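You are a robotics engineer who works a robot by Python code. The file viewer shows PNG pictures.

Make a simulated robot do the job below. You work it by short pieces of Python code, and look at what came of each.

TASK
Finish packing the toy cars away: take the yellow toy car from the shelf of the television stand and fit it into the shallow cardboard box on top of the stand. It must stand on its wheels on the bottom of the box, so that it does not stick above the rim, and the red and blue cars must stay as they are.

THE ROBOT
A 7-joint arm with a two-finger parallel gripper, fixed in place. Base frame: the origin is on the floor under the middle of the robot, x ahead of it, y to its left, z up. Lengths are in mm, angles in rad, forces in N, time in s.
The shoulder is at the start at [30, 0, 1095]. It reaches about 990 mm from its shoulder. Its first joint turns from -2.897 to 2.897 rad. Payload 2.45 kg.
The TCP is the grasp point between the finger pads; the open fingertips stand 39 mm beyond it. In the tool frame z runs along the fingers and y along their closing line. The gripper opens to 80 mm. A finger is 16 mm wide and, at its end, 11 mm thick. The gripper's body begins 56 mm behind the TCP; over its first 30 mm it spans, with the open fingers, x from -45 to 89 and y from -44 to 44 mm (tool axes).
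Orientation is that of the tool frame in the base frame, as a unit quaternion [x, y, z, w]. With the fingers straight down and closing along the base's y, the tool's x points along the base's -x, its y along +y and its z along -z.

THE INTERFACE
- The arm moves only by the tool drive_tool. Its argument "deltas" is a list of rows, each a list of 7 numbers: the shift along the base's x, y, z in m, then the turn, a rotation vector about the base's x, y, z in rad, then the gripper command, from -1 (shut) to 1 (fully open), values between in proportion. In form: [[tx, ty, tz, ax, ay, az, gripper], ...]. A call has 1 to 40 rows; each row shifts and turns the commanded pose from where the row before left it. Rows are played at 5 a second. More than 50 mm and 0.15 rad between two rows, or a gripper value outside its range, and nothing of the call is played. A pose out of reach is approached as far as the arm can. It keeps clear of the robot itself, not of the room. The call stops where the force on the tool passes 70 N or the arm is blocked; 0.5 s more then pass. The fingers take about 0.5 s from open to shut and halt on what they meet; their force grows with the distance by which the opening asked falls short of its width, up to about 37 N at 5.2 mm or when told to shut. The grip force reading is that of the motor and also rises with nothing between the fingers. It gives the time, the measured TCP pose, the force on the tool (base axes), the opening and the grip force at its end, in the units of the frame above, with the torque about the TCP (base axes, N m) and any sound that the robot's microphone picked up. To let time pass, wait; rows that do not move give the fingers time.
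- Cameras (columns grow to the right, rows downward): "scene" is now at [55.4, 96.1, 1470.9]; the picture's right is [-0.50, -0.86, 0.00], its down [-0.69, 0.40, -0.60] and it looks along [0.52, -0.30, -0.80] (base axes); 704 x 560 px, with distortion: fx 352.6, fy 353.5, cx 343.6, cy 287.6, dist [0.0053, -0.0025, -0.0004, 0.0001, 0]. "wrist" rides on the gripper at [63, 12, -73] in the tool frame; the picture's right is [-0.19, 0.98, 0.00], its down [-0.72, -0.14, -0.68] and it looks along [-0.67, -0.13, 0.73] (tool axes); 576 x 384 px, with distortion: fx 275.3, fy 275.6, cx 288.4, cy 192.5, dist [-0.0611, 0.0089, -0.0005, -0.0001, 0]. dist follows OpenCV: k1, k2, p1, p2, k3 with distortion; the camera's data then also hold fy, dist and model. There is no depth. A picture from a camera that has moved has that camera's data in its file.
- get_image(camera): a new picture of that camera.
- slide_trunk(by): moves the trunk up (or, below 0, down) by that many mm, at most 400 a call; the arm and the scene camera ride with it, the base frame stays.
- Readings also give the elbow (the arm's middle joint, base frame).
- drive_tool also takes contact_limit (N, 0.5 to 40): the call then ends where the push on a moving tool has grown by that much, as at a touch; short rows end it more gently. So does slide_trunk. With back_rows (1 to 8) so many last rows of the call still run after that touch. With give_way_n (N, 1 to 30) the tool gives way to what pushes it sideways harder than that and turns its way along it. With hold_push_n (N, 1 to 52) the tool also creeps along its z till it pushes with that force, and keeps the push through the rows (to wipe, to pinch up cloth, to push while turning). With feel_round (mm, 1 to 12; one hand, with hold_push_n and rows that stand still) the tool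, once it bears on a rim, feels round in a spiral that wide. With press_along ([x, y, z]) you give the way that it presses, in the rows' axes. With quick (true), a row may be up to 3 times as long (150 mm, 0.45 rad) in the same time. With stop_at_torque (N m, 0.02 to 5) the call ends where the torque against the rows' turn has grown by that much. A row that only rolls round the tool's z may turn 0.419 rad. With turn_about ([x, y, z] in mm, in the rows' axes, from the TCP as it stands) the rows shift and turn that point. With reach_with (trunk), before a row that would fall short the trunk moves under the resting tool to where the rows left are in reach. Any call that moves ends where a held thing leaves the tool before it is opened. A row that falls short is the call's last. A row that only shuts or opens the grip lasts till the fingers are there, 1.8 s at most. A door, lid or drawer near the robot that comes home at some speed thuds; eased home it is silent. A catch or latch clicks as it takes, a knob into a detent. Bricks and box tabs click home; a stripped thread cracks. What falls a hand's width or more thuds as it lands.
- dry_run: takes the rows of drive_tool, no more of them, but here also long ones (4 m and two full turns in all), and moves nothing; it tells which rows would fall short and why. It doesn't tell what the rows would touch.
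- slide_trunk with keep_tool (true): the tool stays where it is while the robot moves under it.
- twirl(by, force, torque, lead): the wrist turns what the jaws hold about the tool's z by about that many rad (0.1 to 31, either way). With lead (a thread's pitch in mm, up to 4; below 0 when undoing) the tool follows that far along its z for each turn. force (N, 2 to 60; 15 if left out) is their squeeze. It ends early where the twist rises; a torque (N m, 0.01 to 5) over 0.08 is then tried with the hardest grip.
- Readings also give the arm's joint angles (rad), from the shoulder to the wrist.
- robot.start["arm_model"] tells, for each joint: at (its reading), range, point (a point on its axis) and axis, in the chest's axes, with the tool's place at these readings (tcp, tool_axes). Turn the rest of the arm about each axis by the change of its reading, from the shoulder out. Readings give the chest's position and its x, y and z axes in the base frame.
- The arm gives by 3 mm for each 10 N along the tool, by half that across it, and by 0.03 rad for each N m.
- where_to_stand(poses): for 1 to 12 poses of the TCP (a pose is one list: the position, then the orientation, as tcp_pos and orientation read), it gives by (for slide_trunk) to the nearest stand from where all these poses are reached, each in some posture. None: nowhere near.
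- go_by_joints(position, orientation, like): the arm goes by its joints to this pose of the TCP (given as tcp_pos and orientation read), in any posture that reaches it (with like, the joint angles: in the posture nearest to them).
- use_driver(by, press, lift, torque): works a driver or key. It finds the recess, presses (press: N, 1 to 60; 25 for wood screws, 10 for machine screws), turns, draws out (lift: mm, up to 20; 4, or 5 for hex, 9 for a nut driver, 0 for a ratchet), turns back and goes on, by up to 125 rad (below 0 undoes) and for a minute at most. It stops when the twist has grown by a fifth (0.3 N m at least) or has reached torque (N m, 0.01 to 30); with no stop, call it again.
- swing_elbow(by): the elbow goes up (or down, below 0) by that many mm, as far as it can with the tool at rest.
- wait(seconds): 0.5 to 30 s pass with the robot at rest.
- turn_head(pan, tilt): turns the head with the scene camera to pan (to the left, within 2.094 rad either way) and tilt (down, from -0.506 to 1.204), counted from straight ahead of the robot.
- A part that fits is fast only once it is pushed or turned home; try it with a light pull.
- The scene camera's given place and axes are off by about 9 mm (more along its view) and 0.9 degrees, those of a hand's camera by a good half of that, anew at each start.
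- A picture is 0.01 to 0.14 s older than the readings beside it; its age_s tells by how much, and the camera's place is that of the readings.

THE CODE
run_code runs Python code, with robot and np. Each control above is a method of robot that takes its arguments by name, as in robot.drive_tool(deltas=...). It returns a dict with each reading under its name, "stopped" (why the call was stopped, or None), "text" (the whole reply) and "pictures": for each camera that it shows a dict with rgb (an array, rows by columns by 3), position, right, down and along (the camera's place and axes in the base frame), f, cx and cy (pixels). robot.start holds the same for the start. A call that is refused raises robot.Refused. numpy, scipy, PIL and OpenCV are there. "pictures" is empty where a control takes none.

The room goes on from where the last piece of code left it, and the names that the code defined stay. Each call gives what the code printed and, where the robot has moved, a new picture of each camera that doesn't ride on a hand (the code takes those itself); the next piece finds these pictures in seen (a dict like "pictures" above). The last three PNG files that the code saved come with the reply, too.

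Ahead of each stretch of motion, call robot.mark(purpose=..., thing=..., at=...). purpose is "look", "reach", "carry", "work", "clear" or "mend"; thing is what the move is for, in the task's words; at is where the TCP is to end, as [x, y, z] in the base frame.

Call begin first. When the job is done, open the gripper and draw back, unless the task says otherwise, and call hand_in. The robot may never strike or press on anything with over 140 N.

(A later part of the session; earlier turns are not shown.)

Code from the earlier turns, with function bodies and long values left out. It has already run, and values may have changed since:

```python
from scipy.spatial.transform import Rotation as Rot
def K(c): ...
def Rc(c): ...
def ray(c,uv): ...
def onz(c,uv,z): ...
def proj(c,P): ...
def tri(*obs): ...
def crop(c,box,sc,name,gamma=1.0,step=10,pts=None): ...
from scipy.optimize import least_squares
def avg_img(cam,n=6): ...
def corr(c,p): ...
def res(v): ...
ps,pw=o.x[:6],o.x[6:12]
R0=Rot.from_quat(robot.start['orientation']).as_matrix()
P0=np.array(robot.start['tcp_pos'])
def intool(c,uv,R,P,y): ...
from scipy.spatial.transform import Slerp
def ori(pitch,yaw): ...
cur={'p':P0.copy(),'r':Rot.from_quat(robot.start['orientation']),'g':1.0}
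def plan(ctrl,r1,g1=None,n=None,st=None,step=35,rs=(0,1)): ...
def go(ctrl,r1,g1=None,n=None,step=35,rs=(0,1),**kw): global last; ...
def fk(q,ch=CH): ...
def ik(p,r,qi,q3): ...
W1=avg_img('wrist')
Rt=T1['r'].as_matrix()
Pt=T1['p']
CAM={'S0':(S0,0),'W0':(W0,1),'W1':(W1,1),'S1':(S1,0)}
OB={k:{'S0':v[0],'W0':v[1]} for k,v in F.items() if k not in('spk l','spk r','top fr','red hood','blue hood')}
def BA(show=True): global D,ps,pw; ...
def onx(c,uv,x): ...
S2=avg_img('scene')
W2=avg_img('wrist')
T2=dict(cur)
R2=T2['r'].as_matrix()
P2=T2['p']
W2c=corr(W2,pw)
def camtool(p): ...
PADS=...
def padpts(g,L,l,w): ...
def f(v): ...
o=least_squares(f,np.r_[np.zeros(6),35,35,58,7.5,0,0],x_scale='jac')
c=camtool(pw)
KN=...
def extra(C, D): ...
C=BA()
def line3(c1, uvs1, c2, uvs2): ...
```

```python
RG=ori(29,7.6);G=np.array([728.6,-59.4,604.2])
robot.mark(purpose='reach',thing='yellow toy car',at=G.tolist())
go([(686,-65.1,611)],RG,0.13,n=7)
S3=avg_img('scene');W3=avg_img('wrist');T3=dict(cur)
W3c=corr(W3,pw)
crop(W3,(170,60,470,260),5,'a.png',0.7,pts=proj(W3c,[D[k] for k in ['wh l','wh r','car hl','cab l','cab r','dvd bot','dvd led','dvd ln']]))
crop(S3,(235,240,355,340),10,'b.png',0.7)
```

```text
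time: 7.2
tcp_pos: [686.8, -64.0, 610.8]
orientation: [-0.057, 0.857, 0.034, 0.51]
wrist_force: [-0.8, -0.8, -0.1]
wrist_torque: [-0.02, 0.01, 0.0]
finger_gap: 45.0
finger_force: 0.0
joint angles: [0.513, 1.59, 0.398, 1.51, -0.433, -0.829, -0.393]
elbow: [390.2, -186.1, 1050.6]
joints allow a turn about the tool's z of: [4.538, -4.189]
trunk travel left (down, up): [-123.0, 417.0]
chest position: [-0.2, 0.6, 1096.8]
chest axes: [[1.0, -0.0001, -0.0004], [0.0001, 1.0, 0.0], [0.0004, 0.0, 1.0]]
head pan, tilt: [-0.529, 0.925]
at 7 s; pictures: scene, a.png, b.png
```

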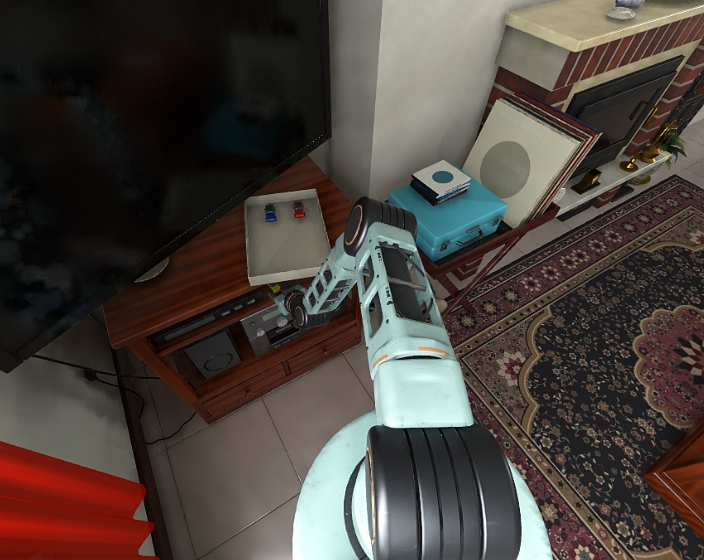

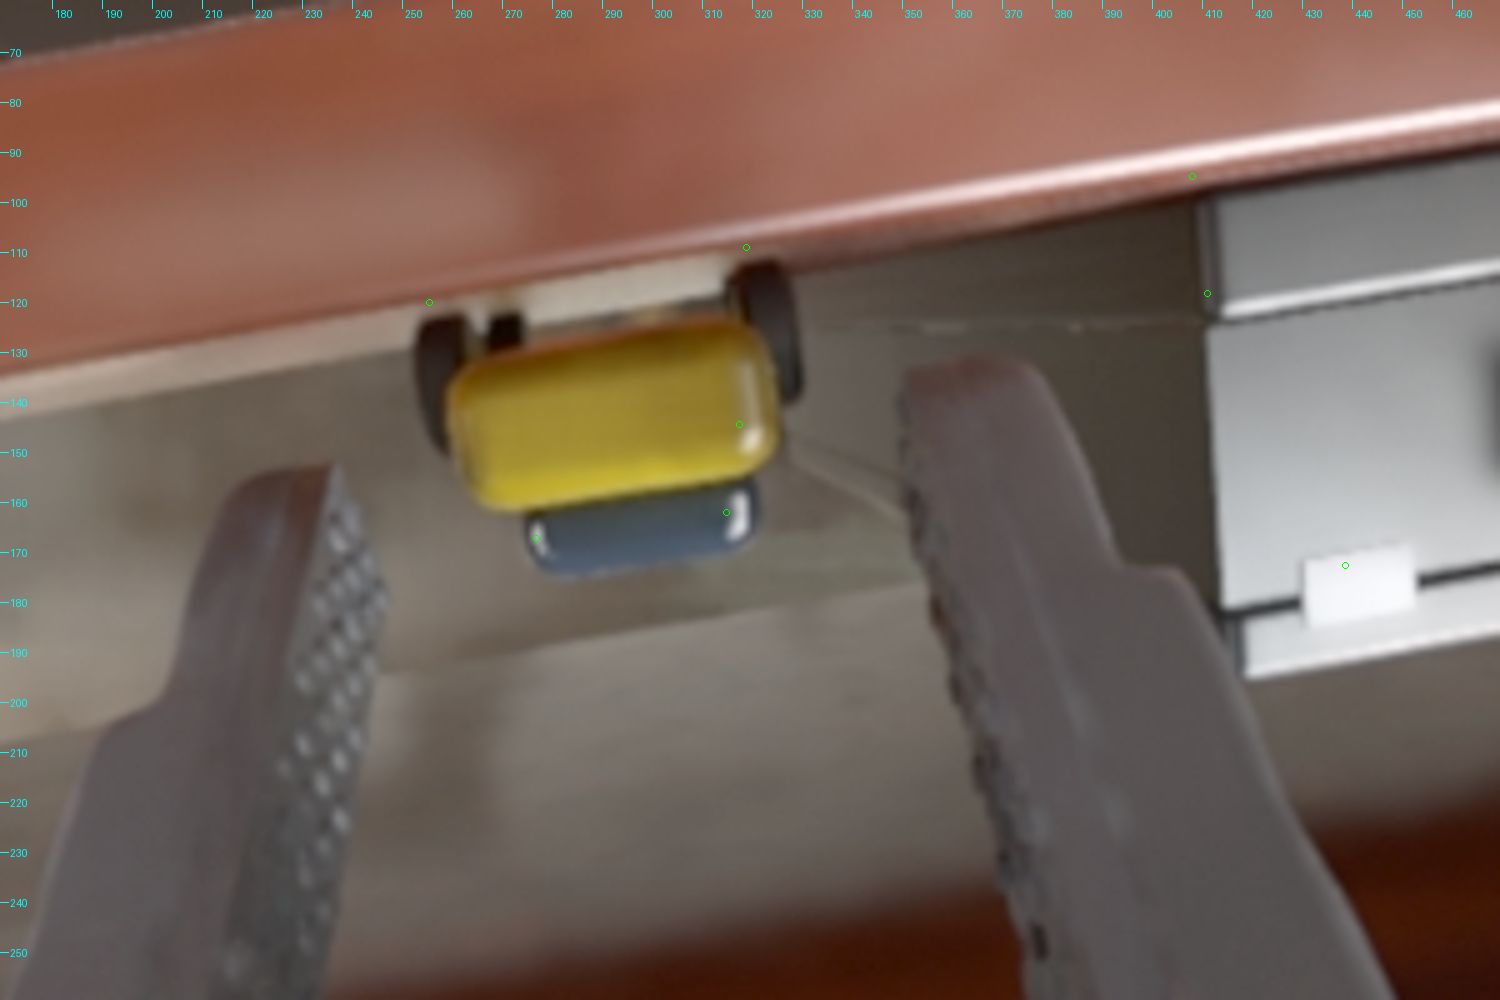

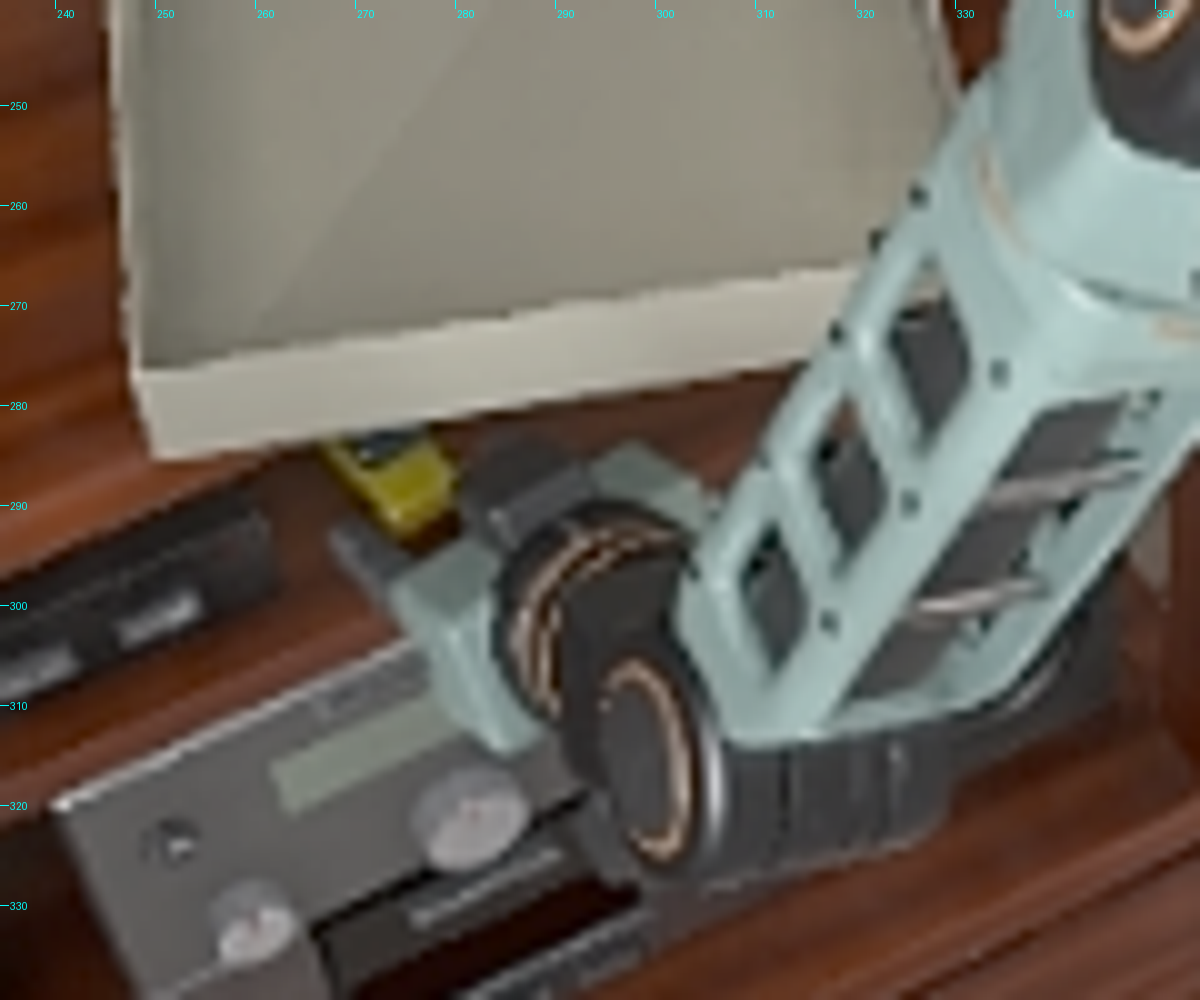

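```python
CAM.update({'W3':(W3,1)})
for k,uv in {'wh l':(320.5,111.7),'wh r':(257.7,122.5),'dvd bot':(410.5,98.3),'dvd ln':(414.5,122),'dvd led':(441.3,177)}.items():OB[k]['W3']=uv
C=BA(False)
for k in ['wh l','wh r','car hl','cab l','cab r','dvd bot']:print(k,D[k].round(1))
R3=T3['r'].as_matrix();P3=T3['p']
print(R3.T@(W3['position']-P3))
ct=camtool(pw)
# TCP as implied by the fitted camera
Rimp=Rc(C['W3'])@Rc(ct).T;Pimp=C['W3']['position']-Rimp@ct['position'];print('implied TCP',Pimp,P3,C['W3']['position'])
print('tips',[onx(ct,uv,7.2).round(1) for uv in [(236,152),(350,134)]])
xm=(D['wh l'][0]+D['wh r'][0])/2
print('wheel outer',onx(C['W3'],(252.5,133),xm+2),onx(C['W3'],(328.7,123),xm-2),'wheel top',onx(C['W3'],(328,140.5),xm-2))
print('body',[onx(C['W3'],uv,xm-11).round(1) for uv in [(259.5,146),(324.5,138),(291,126.5),(295,158.5)]],'cab top',onx(C['W3'],(299,172.3),xm+9))
print('rear wheel',[onx(C['W3'],(270.5,125),xm+2+b).round(1) for b in (35,40,45,50)])
print('red wheels',[onz(C['W0'],uv,738).round(1) for uv in [(377.3,287),(370.8,297.2),(415.3,289.5),(406.8,298.7)]])
```

```text
[  7.928   1.72  -24.282  -0.005   0.007   0.001] [-2.863 -7.944  4.483 -0.001  0.003 -0.004] [0.559 0.567 0.654 0.003 0.002 0.002] 24.04170230613049
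wh l [722.2 -45.8 580.4]
wh r [726.2 -74.1 580.3]
car hl [712.3 -49.9 594.8]
cab l [729.9 -49.9 604.5]
cab r [732.2 -68.6 604.2]
dvd bot [712.8  -9.7 581. ]
[ 62.503  12.639 -73.667]
implied TCP [686.824 -63.785 610.805] [686.8 -64.  610.8] [597.908 -65.824 583.344]
tips [array([  7.2, -23.4,  28.8]), array([ 7.2, 22.7, 28.5])]
wheel outer [726.162 -77.232 584.536] [722.162 -42.926 585.742] wheel top [722.162 -44.256 593.275]
body [array([713.2, -74.2, 590.1]), array([713.2, -47.1, 591.3]), array([713.2, -60.1, 584.5]), array([713.2, -60.6, 597.7])] cab top [733.162 -58.774 607.252]
rear wheel [array([761.2, -69.3, 582.1]), array([766.2, -69.4, 582.1]), array([771.2, -69.5, 582.1]), array([776.2, -69.6, 582. ])]
red wheels [array([ 832.4, -231.9,  738. ]), array([ 878.9, -245. ,  738. ]), array([ 863.4, -146.2,  738. ]), array([ 906. , -160.3,  738. ])]
at 7 s; pictures: none, as the robot has not moved
```

```python
RG=ori(29,7.0);G=np.array([729.3,-59.8,604.0])
robot.mark(purpose='reach',thing='yellow toy car',at=G.tolist())
go([G],RG,n=6,contact_limit=4)
S4=avg_img('scene');W4=avg_img('wrist');T4=dict(cur)
crop(W4,(170,60,470,260),5,'a.png',0.7,pts=proj(corr(W4,pw),[D[k] for k in ['wh l','wh r','car hl','cab l','cab r','dvd bot','dvd led','dvd ln']]))
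crop(S4,(235,240,355,340),10,'b.png',0.7)
```

```text
time: 9.8
tcp_pos: [729.4, -60.0, 605.5]
orientation: [-0.051, 0.862, 0.03, 0.504]
wrist_force: [0.4, -0.6, -0.4]
wrist_torque: [-0.01, -0.01, -0.01]
finger_gap: 45.0
finger_force: 0.0
joint angles: [0.457, 1.625, 0.412, 1.353, -0.396, -0.723, -0.367]
elbow: [400.3, -162.1, 1038.8]
joints allow a turn about the tool's z of: [4.538, -4.189]
trunk travel left (down, up): [-123.0, 417.0]
chest position: [-0.2, 0.7, 1096.8]
chest axes: [[1.0, -0.0001, -0.0004], [0.0001, 1.0, -0.0001], [0.0004, 0.0001, 1.0]]
head pan, tilt: [-0.529, 0.925]
at 10 s; pictures: scene, a.png, b.png
```

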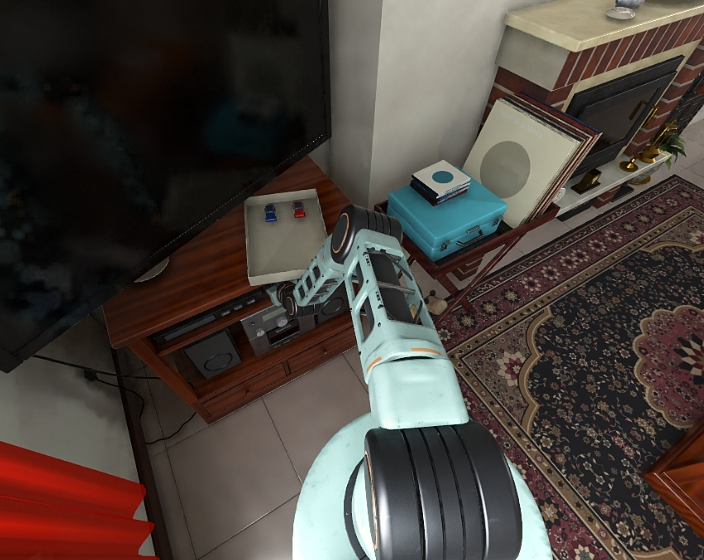

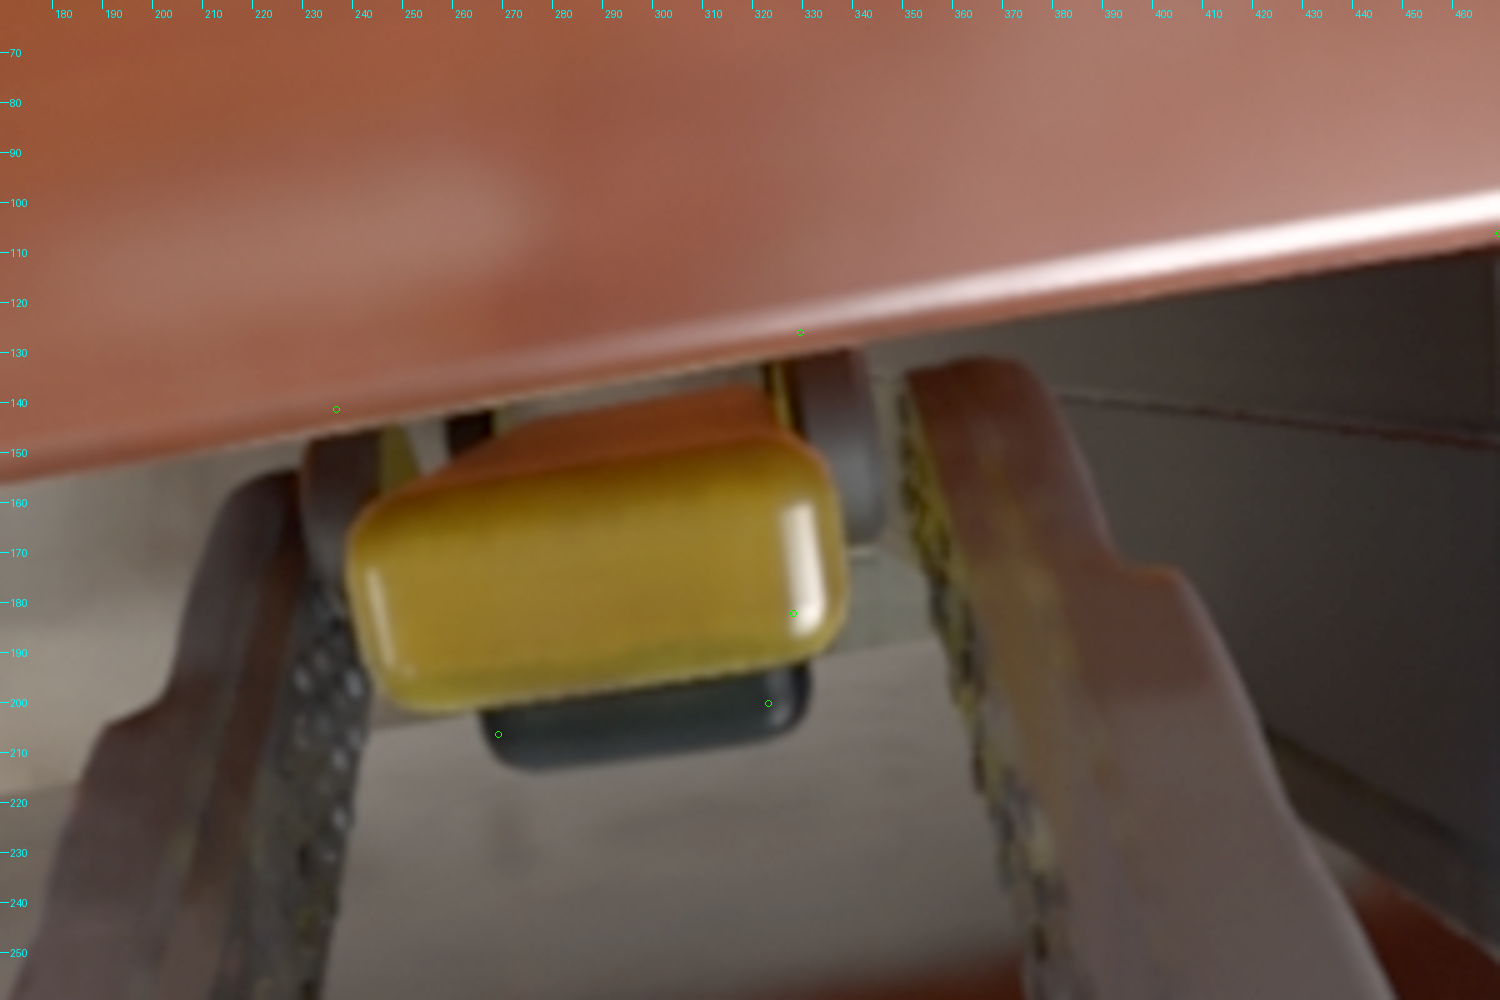

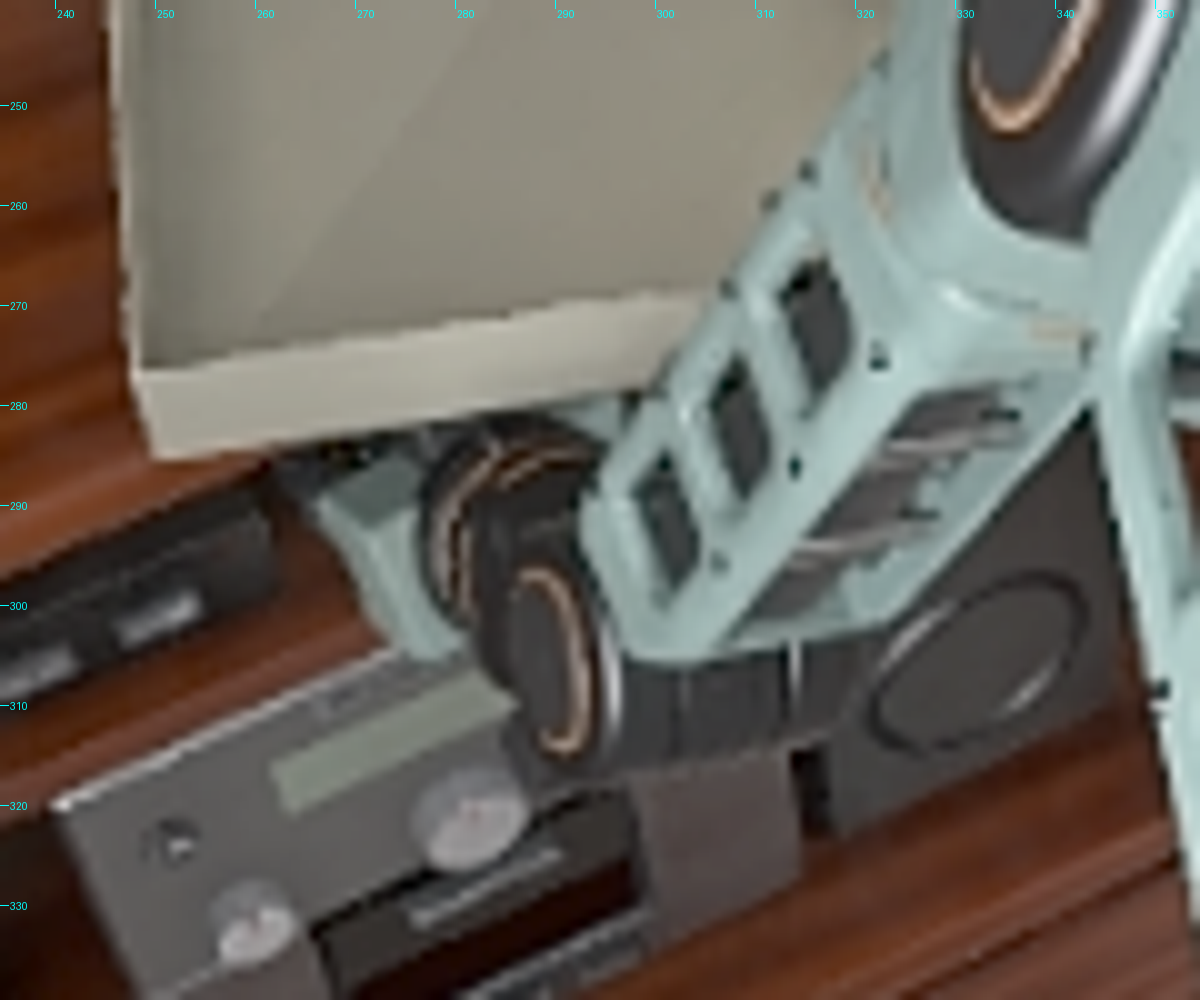

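```python
last=robot.drive_tool(deltas=[[0,0,0,0,0,0,-0.5]]);print(last['text'])
cur.update(p=np.array(last['tcp_pos']),r=Rot.from_quat(last['orientation']),g=-0.5)
W5=avg_img('wrist');T5=dict(cur)
crop(W5,(170,60,470,330),5,'a.png',0.6)
```

```text
time: 11.4
tcp_pos: [728.9, -60.3, 605.5]
orientation: [-0.05, 0.862, 0.029, 0.504]
wrist_force: [-0.4, -0.7, -0.4]
mean force: [0.0, -0.02, -0.02]
wrist_torque: [0.02, 0.04, -0.01]
finger_gap: 28.1
finger_force: 36.2
joint angles: [0.457, 1.625, 0.41, 1.354, -0.396, -0.723, -0.367]
elbow: [400.3, -162.1, 1038.8]
joints allow a turn about the tool's z of: [4.538, -4.189]
trunk travel left (down, up): [-123.0, 417.0]
chest position: [-0.2, 0.6, 1096.8]
chest axes: [[1.0, -0.0001, -0.0004], [0.0001, 1.0, 0.0], [0.0004, 0.0, 1.0]]
head pan, tilt: [-0.529, 0.925]
at 11 s; pictures: scene, a.png
```

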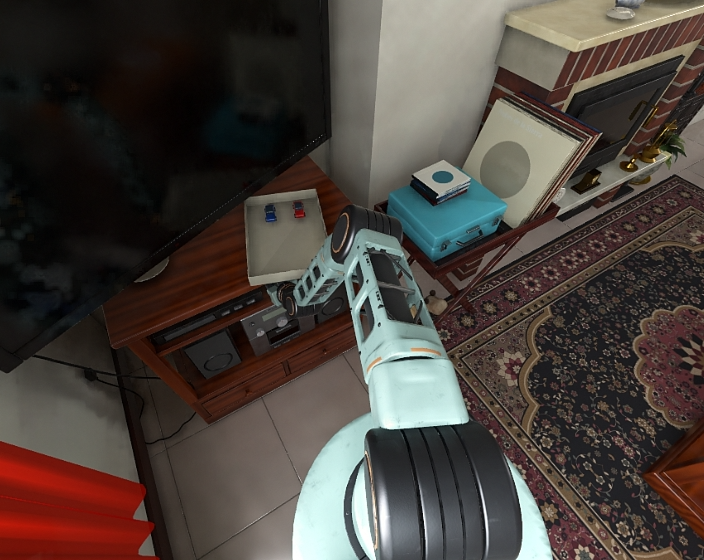

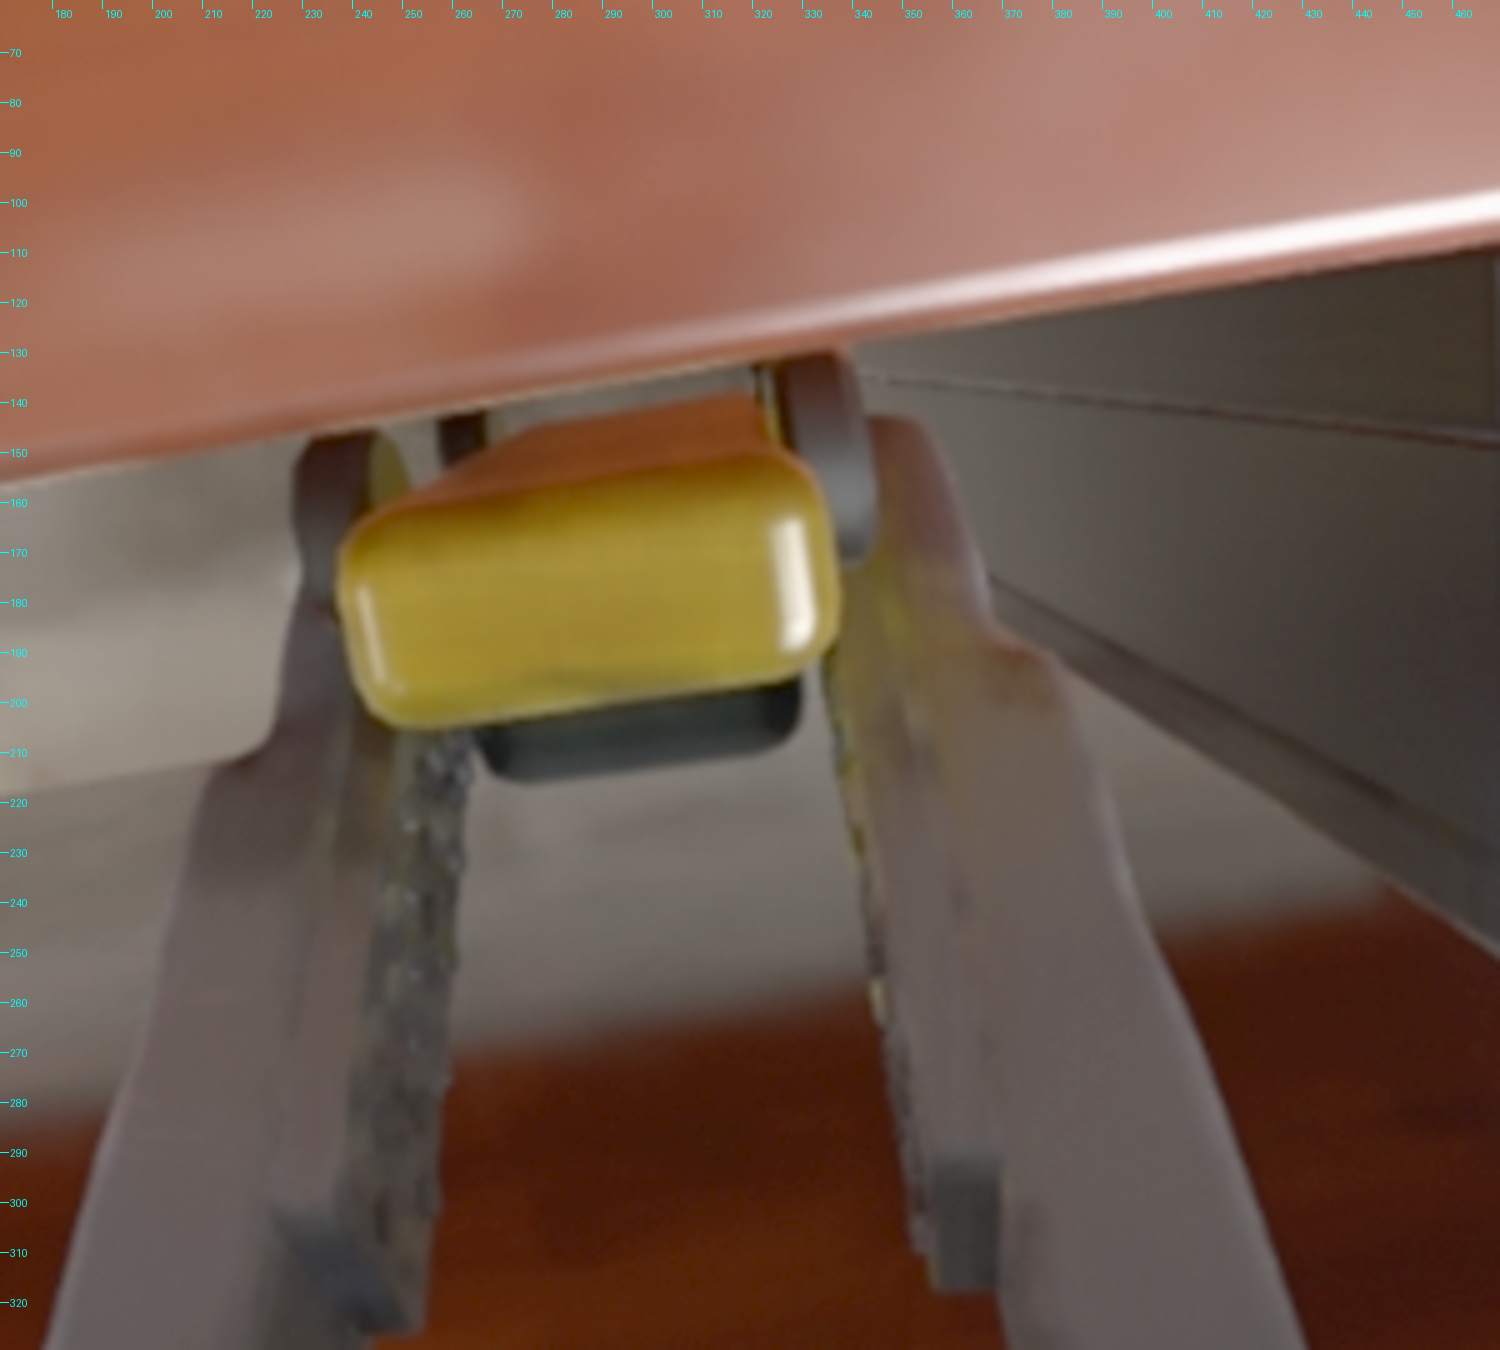

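```python
from scipy.interpolate import BSpline
Cb=np.array([622,-90.3,0]);yb=np.radians(-18.8);u=np.array([np.cos(yb),np.sin(yb),0]);v=np.array([-u[1],u[0],0]);ez=np.array([0,0,1.])
RP=ori(33.4,-18.8);PL=Cb+49*u+38*v+ez*758.5
def boxpts(a,b,n=7): return np.stack(np.meshgrid(*[np.linspace(a[i],b[i],n) for i in range(3)]),-1).reshape(-1,3)
R5=T5['r'].as_matrix();P5=T5['p']
carT=(Rot.from_euler('z',6.7,degrees=True).apply(boxpts((-19,-17,-24.7),(56,17,3))))@R5
handT=np.vstack([boxpts((-45,-50,-110),(89,50,-56),20),boxpts((-45,-48,-240),(45,48,-110),12),boxpts((-8,-32,-56),(8,32,23),12)])
def dbox(Q,a,b): return np.linalg.norm(np.maximum(0,np.maximum(np.array(a)-Q,Q-np.array(b))),axis=1).min()
def clear(P,R):
    out=[]
    for T in (carT,handT):
        Q=R.apply(T)+P;B=(Q-Cb)@np.stack([u,v,ez],1)
        out+=[dbox(Q,(668,-400,704),(1130,370,729)),dbox(Q,(690,-345,560),(1100,320,580.5)),min(dbox(B,(0,-115,729),(3,115,767)),dbox(B,(0,112,729),(330,115,767))),dbox(B,(0,-115,729),(330,115,731.5))]
    return np.round(out,0)
def spline_rows(ctrl,r1,n,rs,g):
    Cc=np.array([cur['p']]+list(ctrl),float);k=3;t=np.r_[[0]*k,np.linspace(0,1,len(Cc)-k+1),[1]*k]
    B=BSpline(t,Cc,k)(np.linspace(0,1,600));L=np.r_[0,np.cumsum(np.linalg.norm(np.diff(B,axis=0),axis=1))]
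    a=np.linspace(0,1,n+1);a=a*a*(3-2*a)
    Ps=np.array([[np.interp(x*L[-1],L,B[:,j]) for j in range(3)] for x in a])
    w=np.clip((a-rs[0])/(rs[1]-rs[0]),0,1);w=w*w*(3-2*w)
    Rs=Slerp([0,1],Rot.concatenate([cur['r'],r1]))(w)
    return [[*map(float,(Ps[i+1]-Ps[i])/1000),*map(float,(Rs[i+1]*Rs[i].inv()).as_rotvec()),float(g)] for i in range(n)],Ps,Rs
UP=PL+ez*27
rows,Ps,Rs=spline_rows([(725,-60.8,613),(690,-65,622),(600,-72,637),(535,-66,675),(530,-50,770),(562,-40,828),(645,-57,828),PL+ez*58-u*2,UP],RP,26,(0.25,0.8),-0.5)
for P,R in zip(Ps,Rs):print(P.round(0),clear(P,R))
print(PL,clear(PL,RP))
print(robot.dry_run(deltas=rows)['text'])
```

```text
[729. -60. 606.] [ 96.   0. 121. 120.   8.   7.   2.   2.]
[728. -60. 607.] [ 94.   2. 119. 119.   7.   8.   2.   2.]
[723. -61. 611.] [ 90.   6. 116. 115.   6.  12.   2.   2.]
[714. -62. 615.] [ 86.  10. 112. 111.   7.  16.   4.   4.]
[701. -63. 618.] [ 83.  13. 110. 108.  10.  20.   6.   6.]
[685. -65. 622.] [ 79.  17. 107. 104.  15.  23.   9.   9.]
[667. -67. 626.] [ 75.  20. 101. 100.  25.  27.  14.  14.]
[646. -68. 630.] [71. 25. 96. 96. 44. 39. 21. 21.]
[623. -69. 635.] [66. 31. 91. 91. 66. 60. 27. 27.]
[599. -70. 643.] [60. 50. 83. 83. 78. 84. 37. 37.]
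[575. -69. 654.] [ 59.  75.  72.  72.  86. 110.  56.  56.]
[554. -67. 671.] [ 65. 103.  57.  57.  96. 138.  73.  73.]
[540. -63. 695.] [ 72. 129.  42.  42. 104. 164.  66.  66.]
[535. -58. 722.] [ 76. 152.  35.  35. 107. 185.  63.  63.]
[534. -53. 750.] [ 76. 174.  37.  37. 107. 203.  66.  67.]
[539. -49. 777.] [ 75. 194.  34.  40. 108. 220.  65.  76.]
[551. -45. 802.] [ 75. 210.  27.  50. 108. 233.  63.  82.]
[571. -45. 819.] [ 73. 219.  25.  59. 101. 239.  57.  83.]
[595. -47. 825.] [ 70. 220.  31.  65.  91. 237.  46.  79.]
[618. -52. 827.] [ 69. 218.  34.  67.  83. 232.  40.  76.]
[638. -57. 825.] [ 68. 216.  34.  65.  77. 227.  42.  74.]
[656. -62. 822.] [ 64. 213.  31.  62.  73. 222.  49.  71.]
[670. -66. 814.] [ 56. 205.  27.  54.  66. 212.  50.  63.]
[677. -69. 803.] [ 46. 194.  25.  43.  55. 199.  38.  52.]
[680. -70. 794.] [ 36. 185.  25.  34.  45. 190.  31.  43.]
[680. -70. 788.] [ 30. 179.  25.  28.  39. 184.  27.  37.]
[681. -70. 786.] [ 28. 176.  25.  25.  37. 182.  25.  35.]
[680.632 -70.118 758.5  ] [  1. 149.  25.   0.  10. 159.  10.   8.]
every row is in reach
at 11 s; pictures: scene
```

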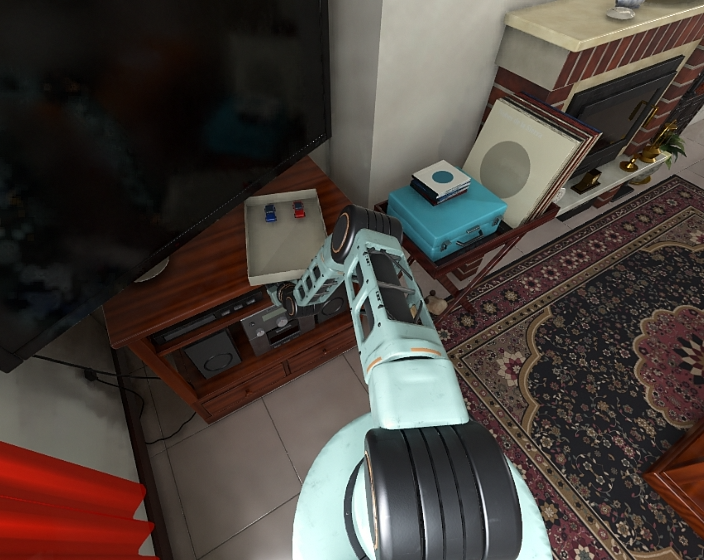

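```python
rows,Ps,Rs=spline_rows([(723,-61,610.5),(690,-65,618),(600,-72,635),(535,-66,675),(530,-50,770),(562,-40,828),(645,-57,828),PL+ez*58-u*2,UP],RP,28,(0.25,0.8),-0.5)
robot.mark(purpose='carry',thing='yellow toy car',at=PL.round(1).tolist())
last=robot.drive_tool(deltas=rows);print(last['text'])
cur.update(p=np.array(last['tcp_pos']),r=Rot.from_quat(last['orientation']))
S6=avg_img('scene');W6=avg_img('wrist');T6=dict(cur)
edge=[Cb+v*s+ez*z for s in range(-110,115,10) for z in (767,729.3)]
crop(W6,(0,0,576,384),3,'a.png',0.7,step=20,pts=proj(corr(W6,pw),edge))
crop(S6,(225,175,355,305),9,'b.png',0.7)
```

```text
time: 17.4
tcp_pos: [679.7, -70.6, 784.6]
orientation: [0.141, 0.868, -0.075, 0.471]
wrist_force: [-0.6, -0.8, -0.2]
wrist_torque: [0.03, 0.02, 0.0]
finger_gap: 28.1
finger_force: 37.1
joint angles: [0.518, 1.206, 0.59, 1.871, 0.38, -0.981, -0.672]
elbow: [379.2, -173.7, 1205.8]
joints allow a turn about the tool's z of: [4.712, -5.236]
trunk travel left (down, up): [-123.0, 417.0]
chest position: [1.0, 0.2, 1094.7]
chest axes: [[1.0, -0.0001, -0.0004], [0.0001, 1.0, 0.0], [0.0004, 0.0, 1.0]]
head pan, tilt: [-0.529, 0.925]
at 17 s; pictures: scene, a.png, b.png
```

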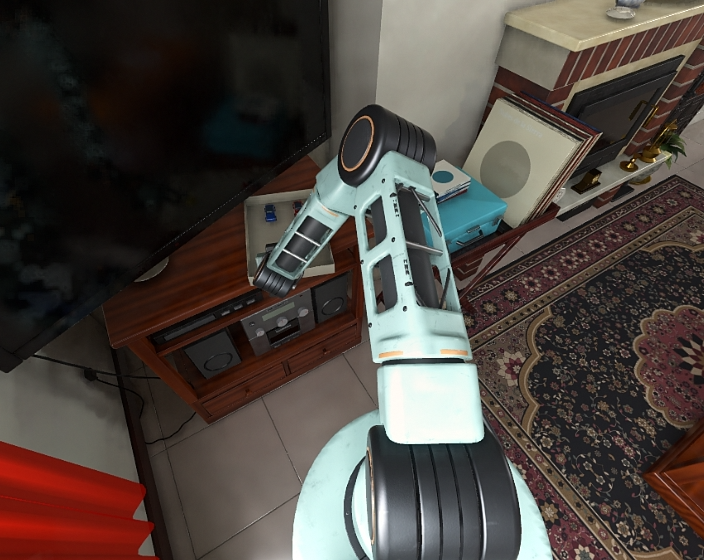

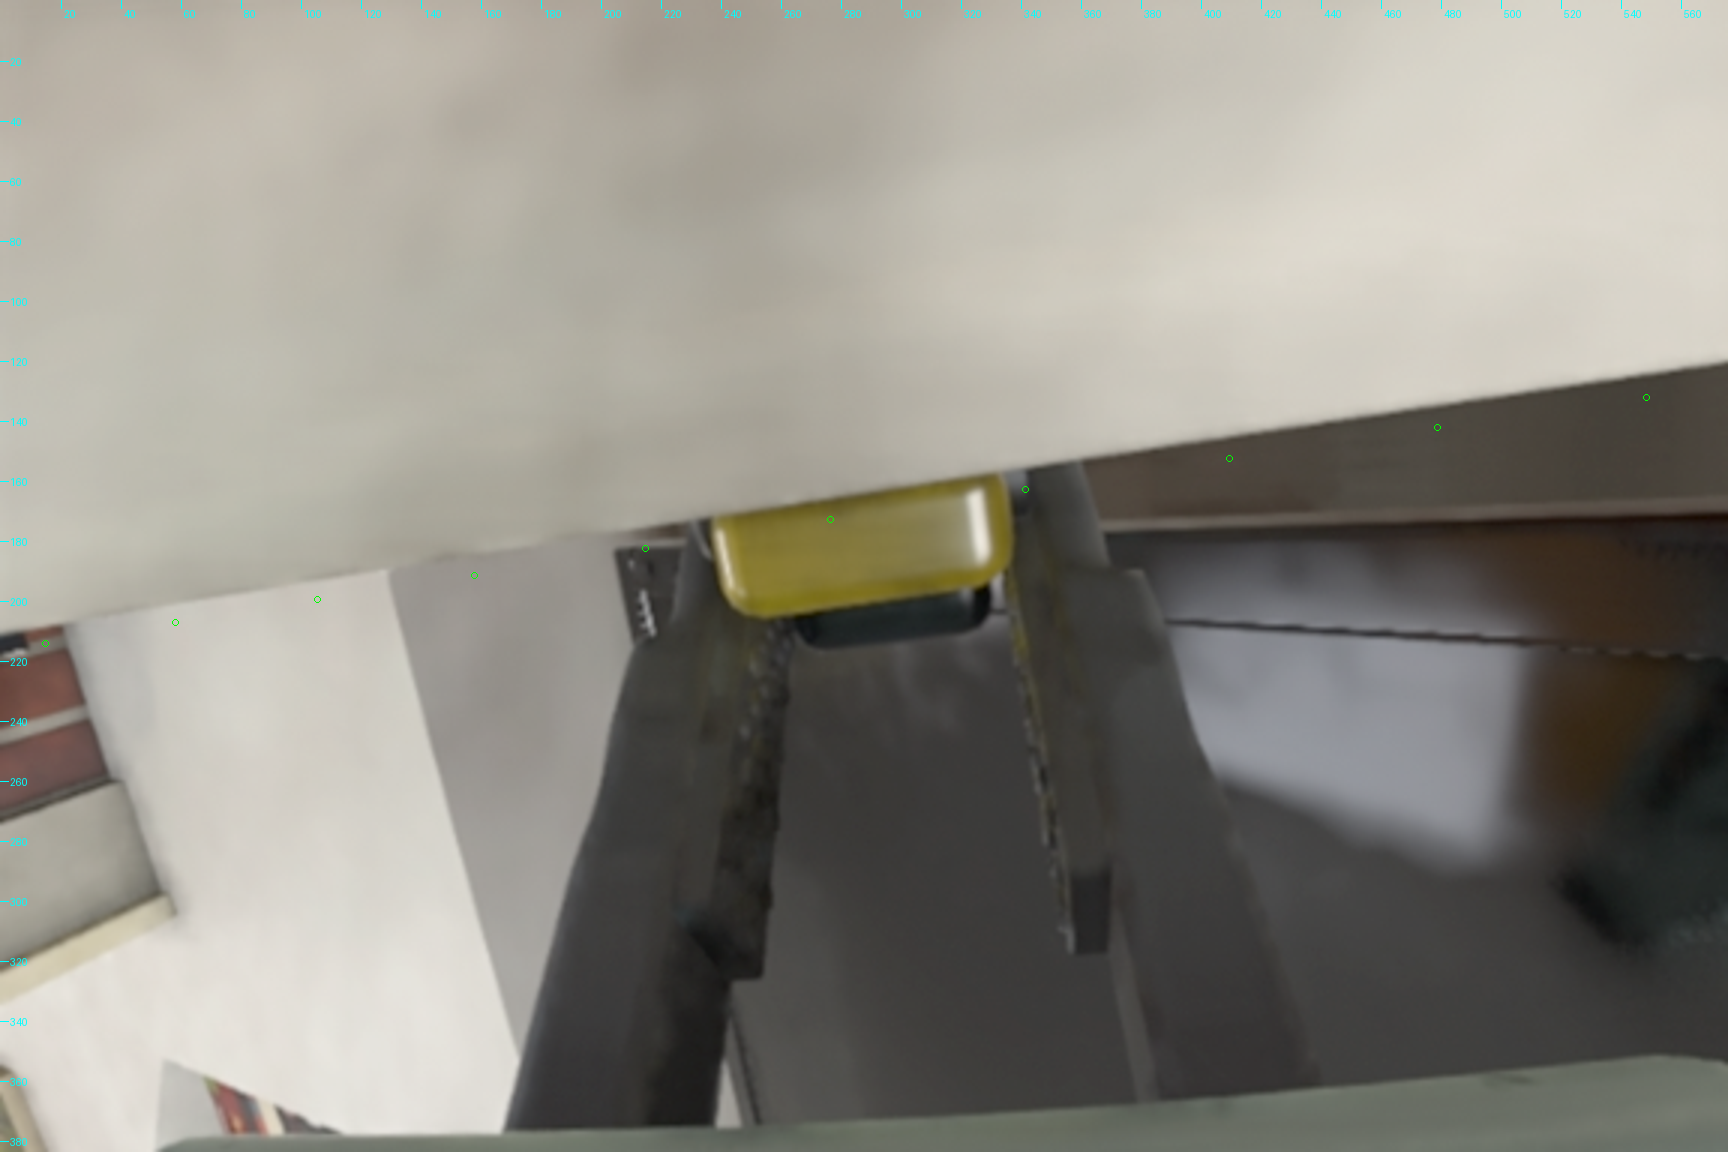

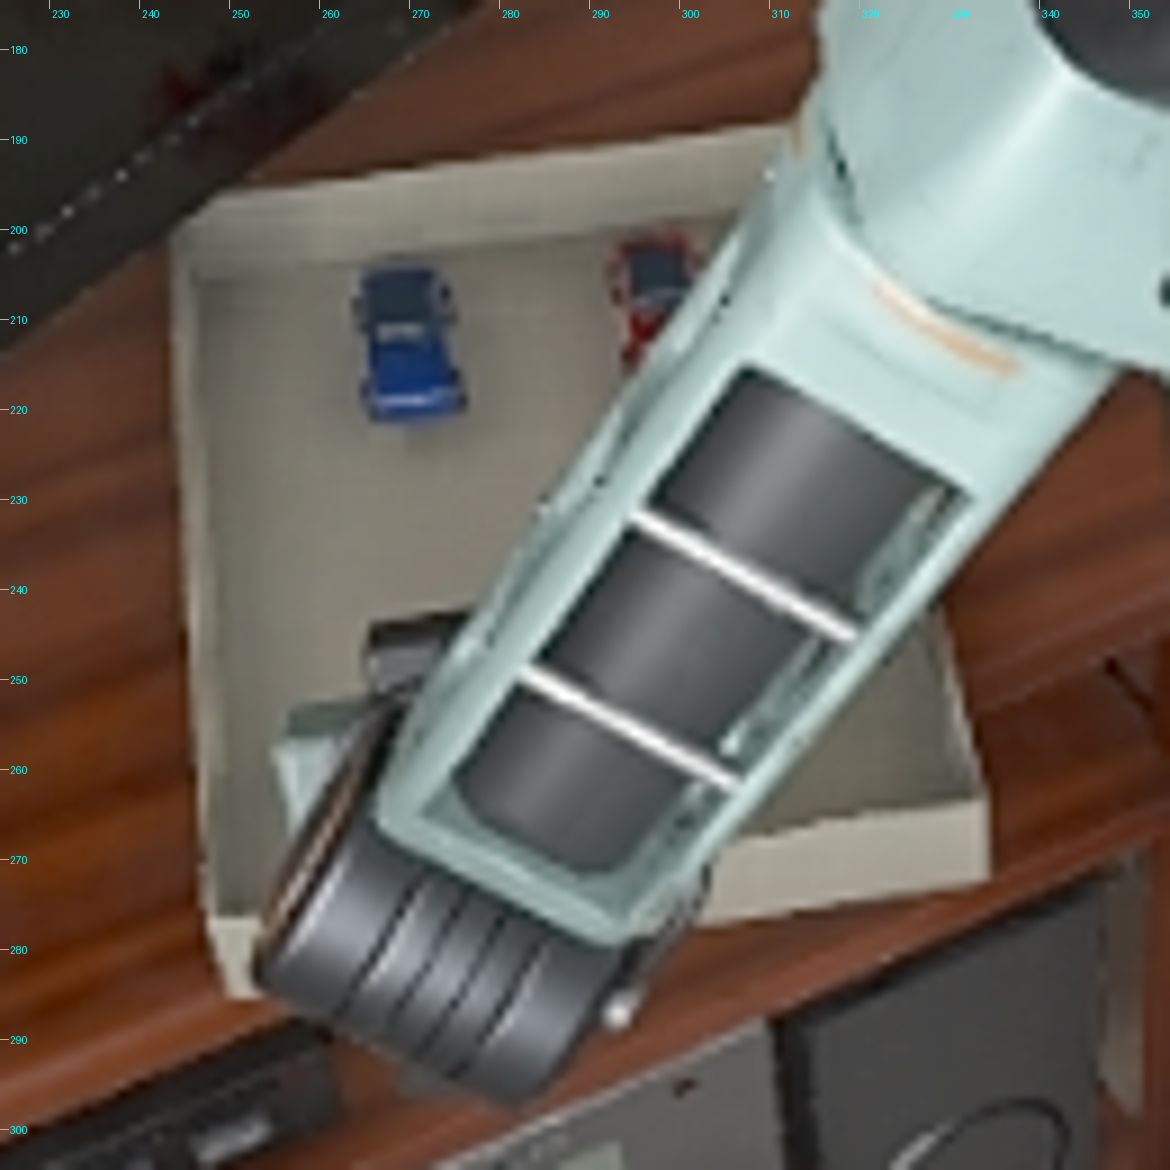

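```python
robot.mark(purpose='carry',thing='yellow toy car',at=PL.round(1).tolist())
dz=[3,4.5,4.5,4,3,2,1.5,1.2,1,1,1,1,1,1,1]
last=robot.drive_tool(deltas=[[0,0,-d/1000,0,0,0,-0.5] for d in dz],contact_limit=2.0);print(last['text'])
cur.update(p=np.array(last['tcp_pos']),r=Rot.from_quat(last['orientation']))
S7=avg_img('scene');W7=avg_img('wrist');T7=dict(cur)
crop(W7,(0,0,576,384),2,'a.png',0.7,step=20,pts=proj(corr(W7,pw),edge))
crop(S7,(225,175,355,305),9,'b.png',0.7)
```

```text
time: 20.2
tcp_pos: [682.2, -69.9, 760.4]
orientation: [0.142, 0.868, -0.075, 0.469]
wrist_force: [-0.1, 0.1, -0.3]
wrist_torque: [0.02, 0.02, 0.0]
finger_gap: 28.1
finger_force: 35.9
joint angles: [0.513, 1.262, 0.579, 1.834, 0.351, -0.991, -0.667]
elbow: [385.8, -177.7, 1186.7]
joints allow a turn about the tool's z of: [4.712, -5.236]
trunk travel left (down, up): [-124.0, 416.0]
chest position: [0.9, 0.2, 1094.4]
chest axes: [[1.0, -0.0001, -0.0004], [0.0001, 1.0, 0.0], [0.0004, 0.0, 1.0]]
head pan, tilt: [-0.529, 0.925]
stopped in row 11: the force on the tool changed by as much as was asked; the commanded pose now lies on the row's line, as far along as the tool got
at 20 s; pictures: scene, a.png, b.png
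```

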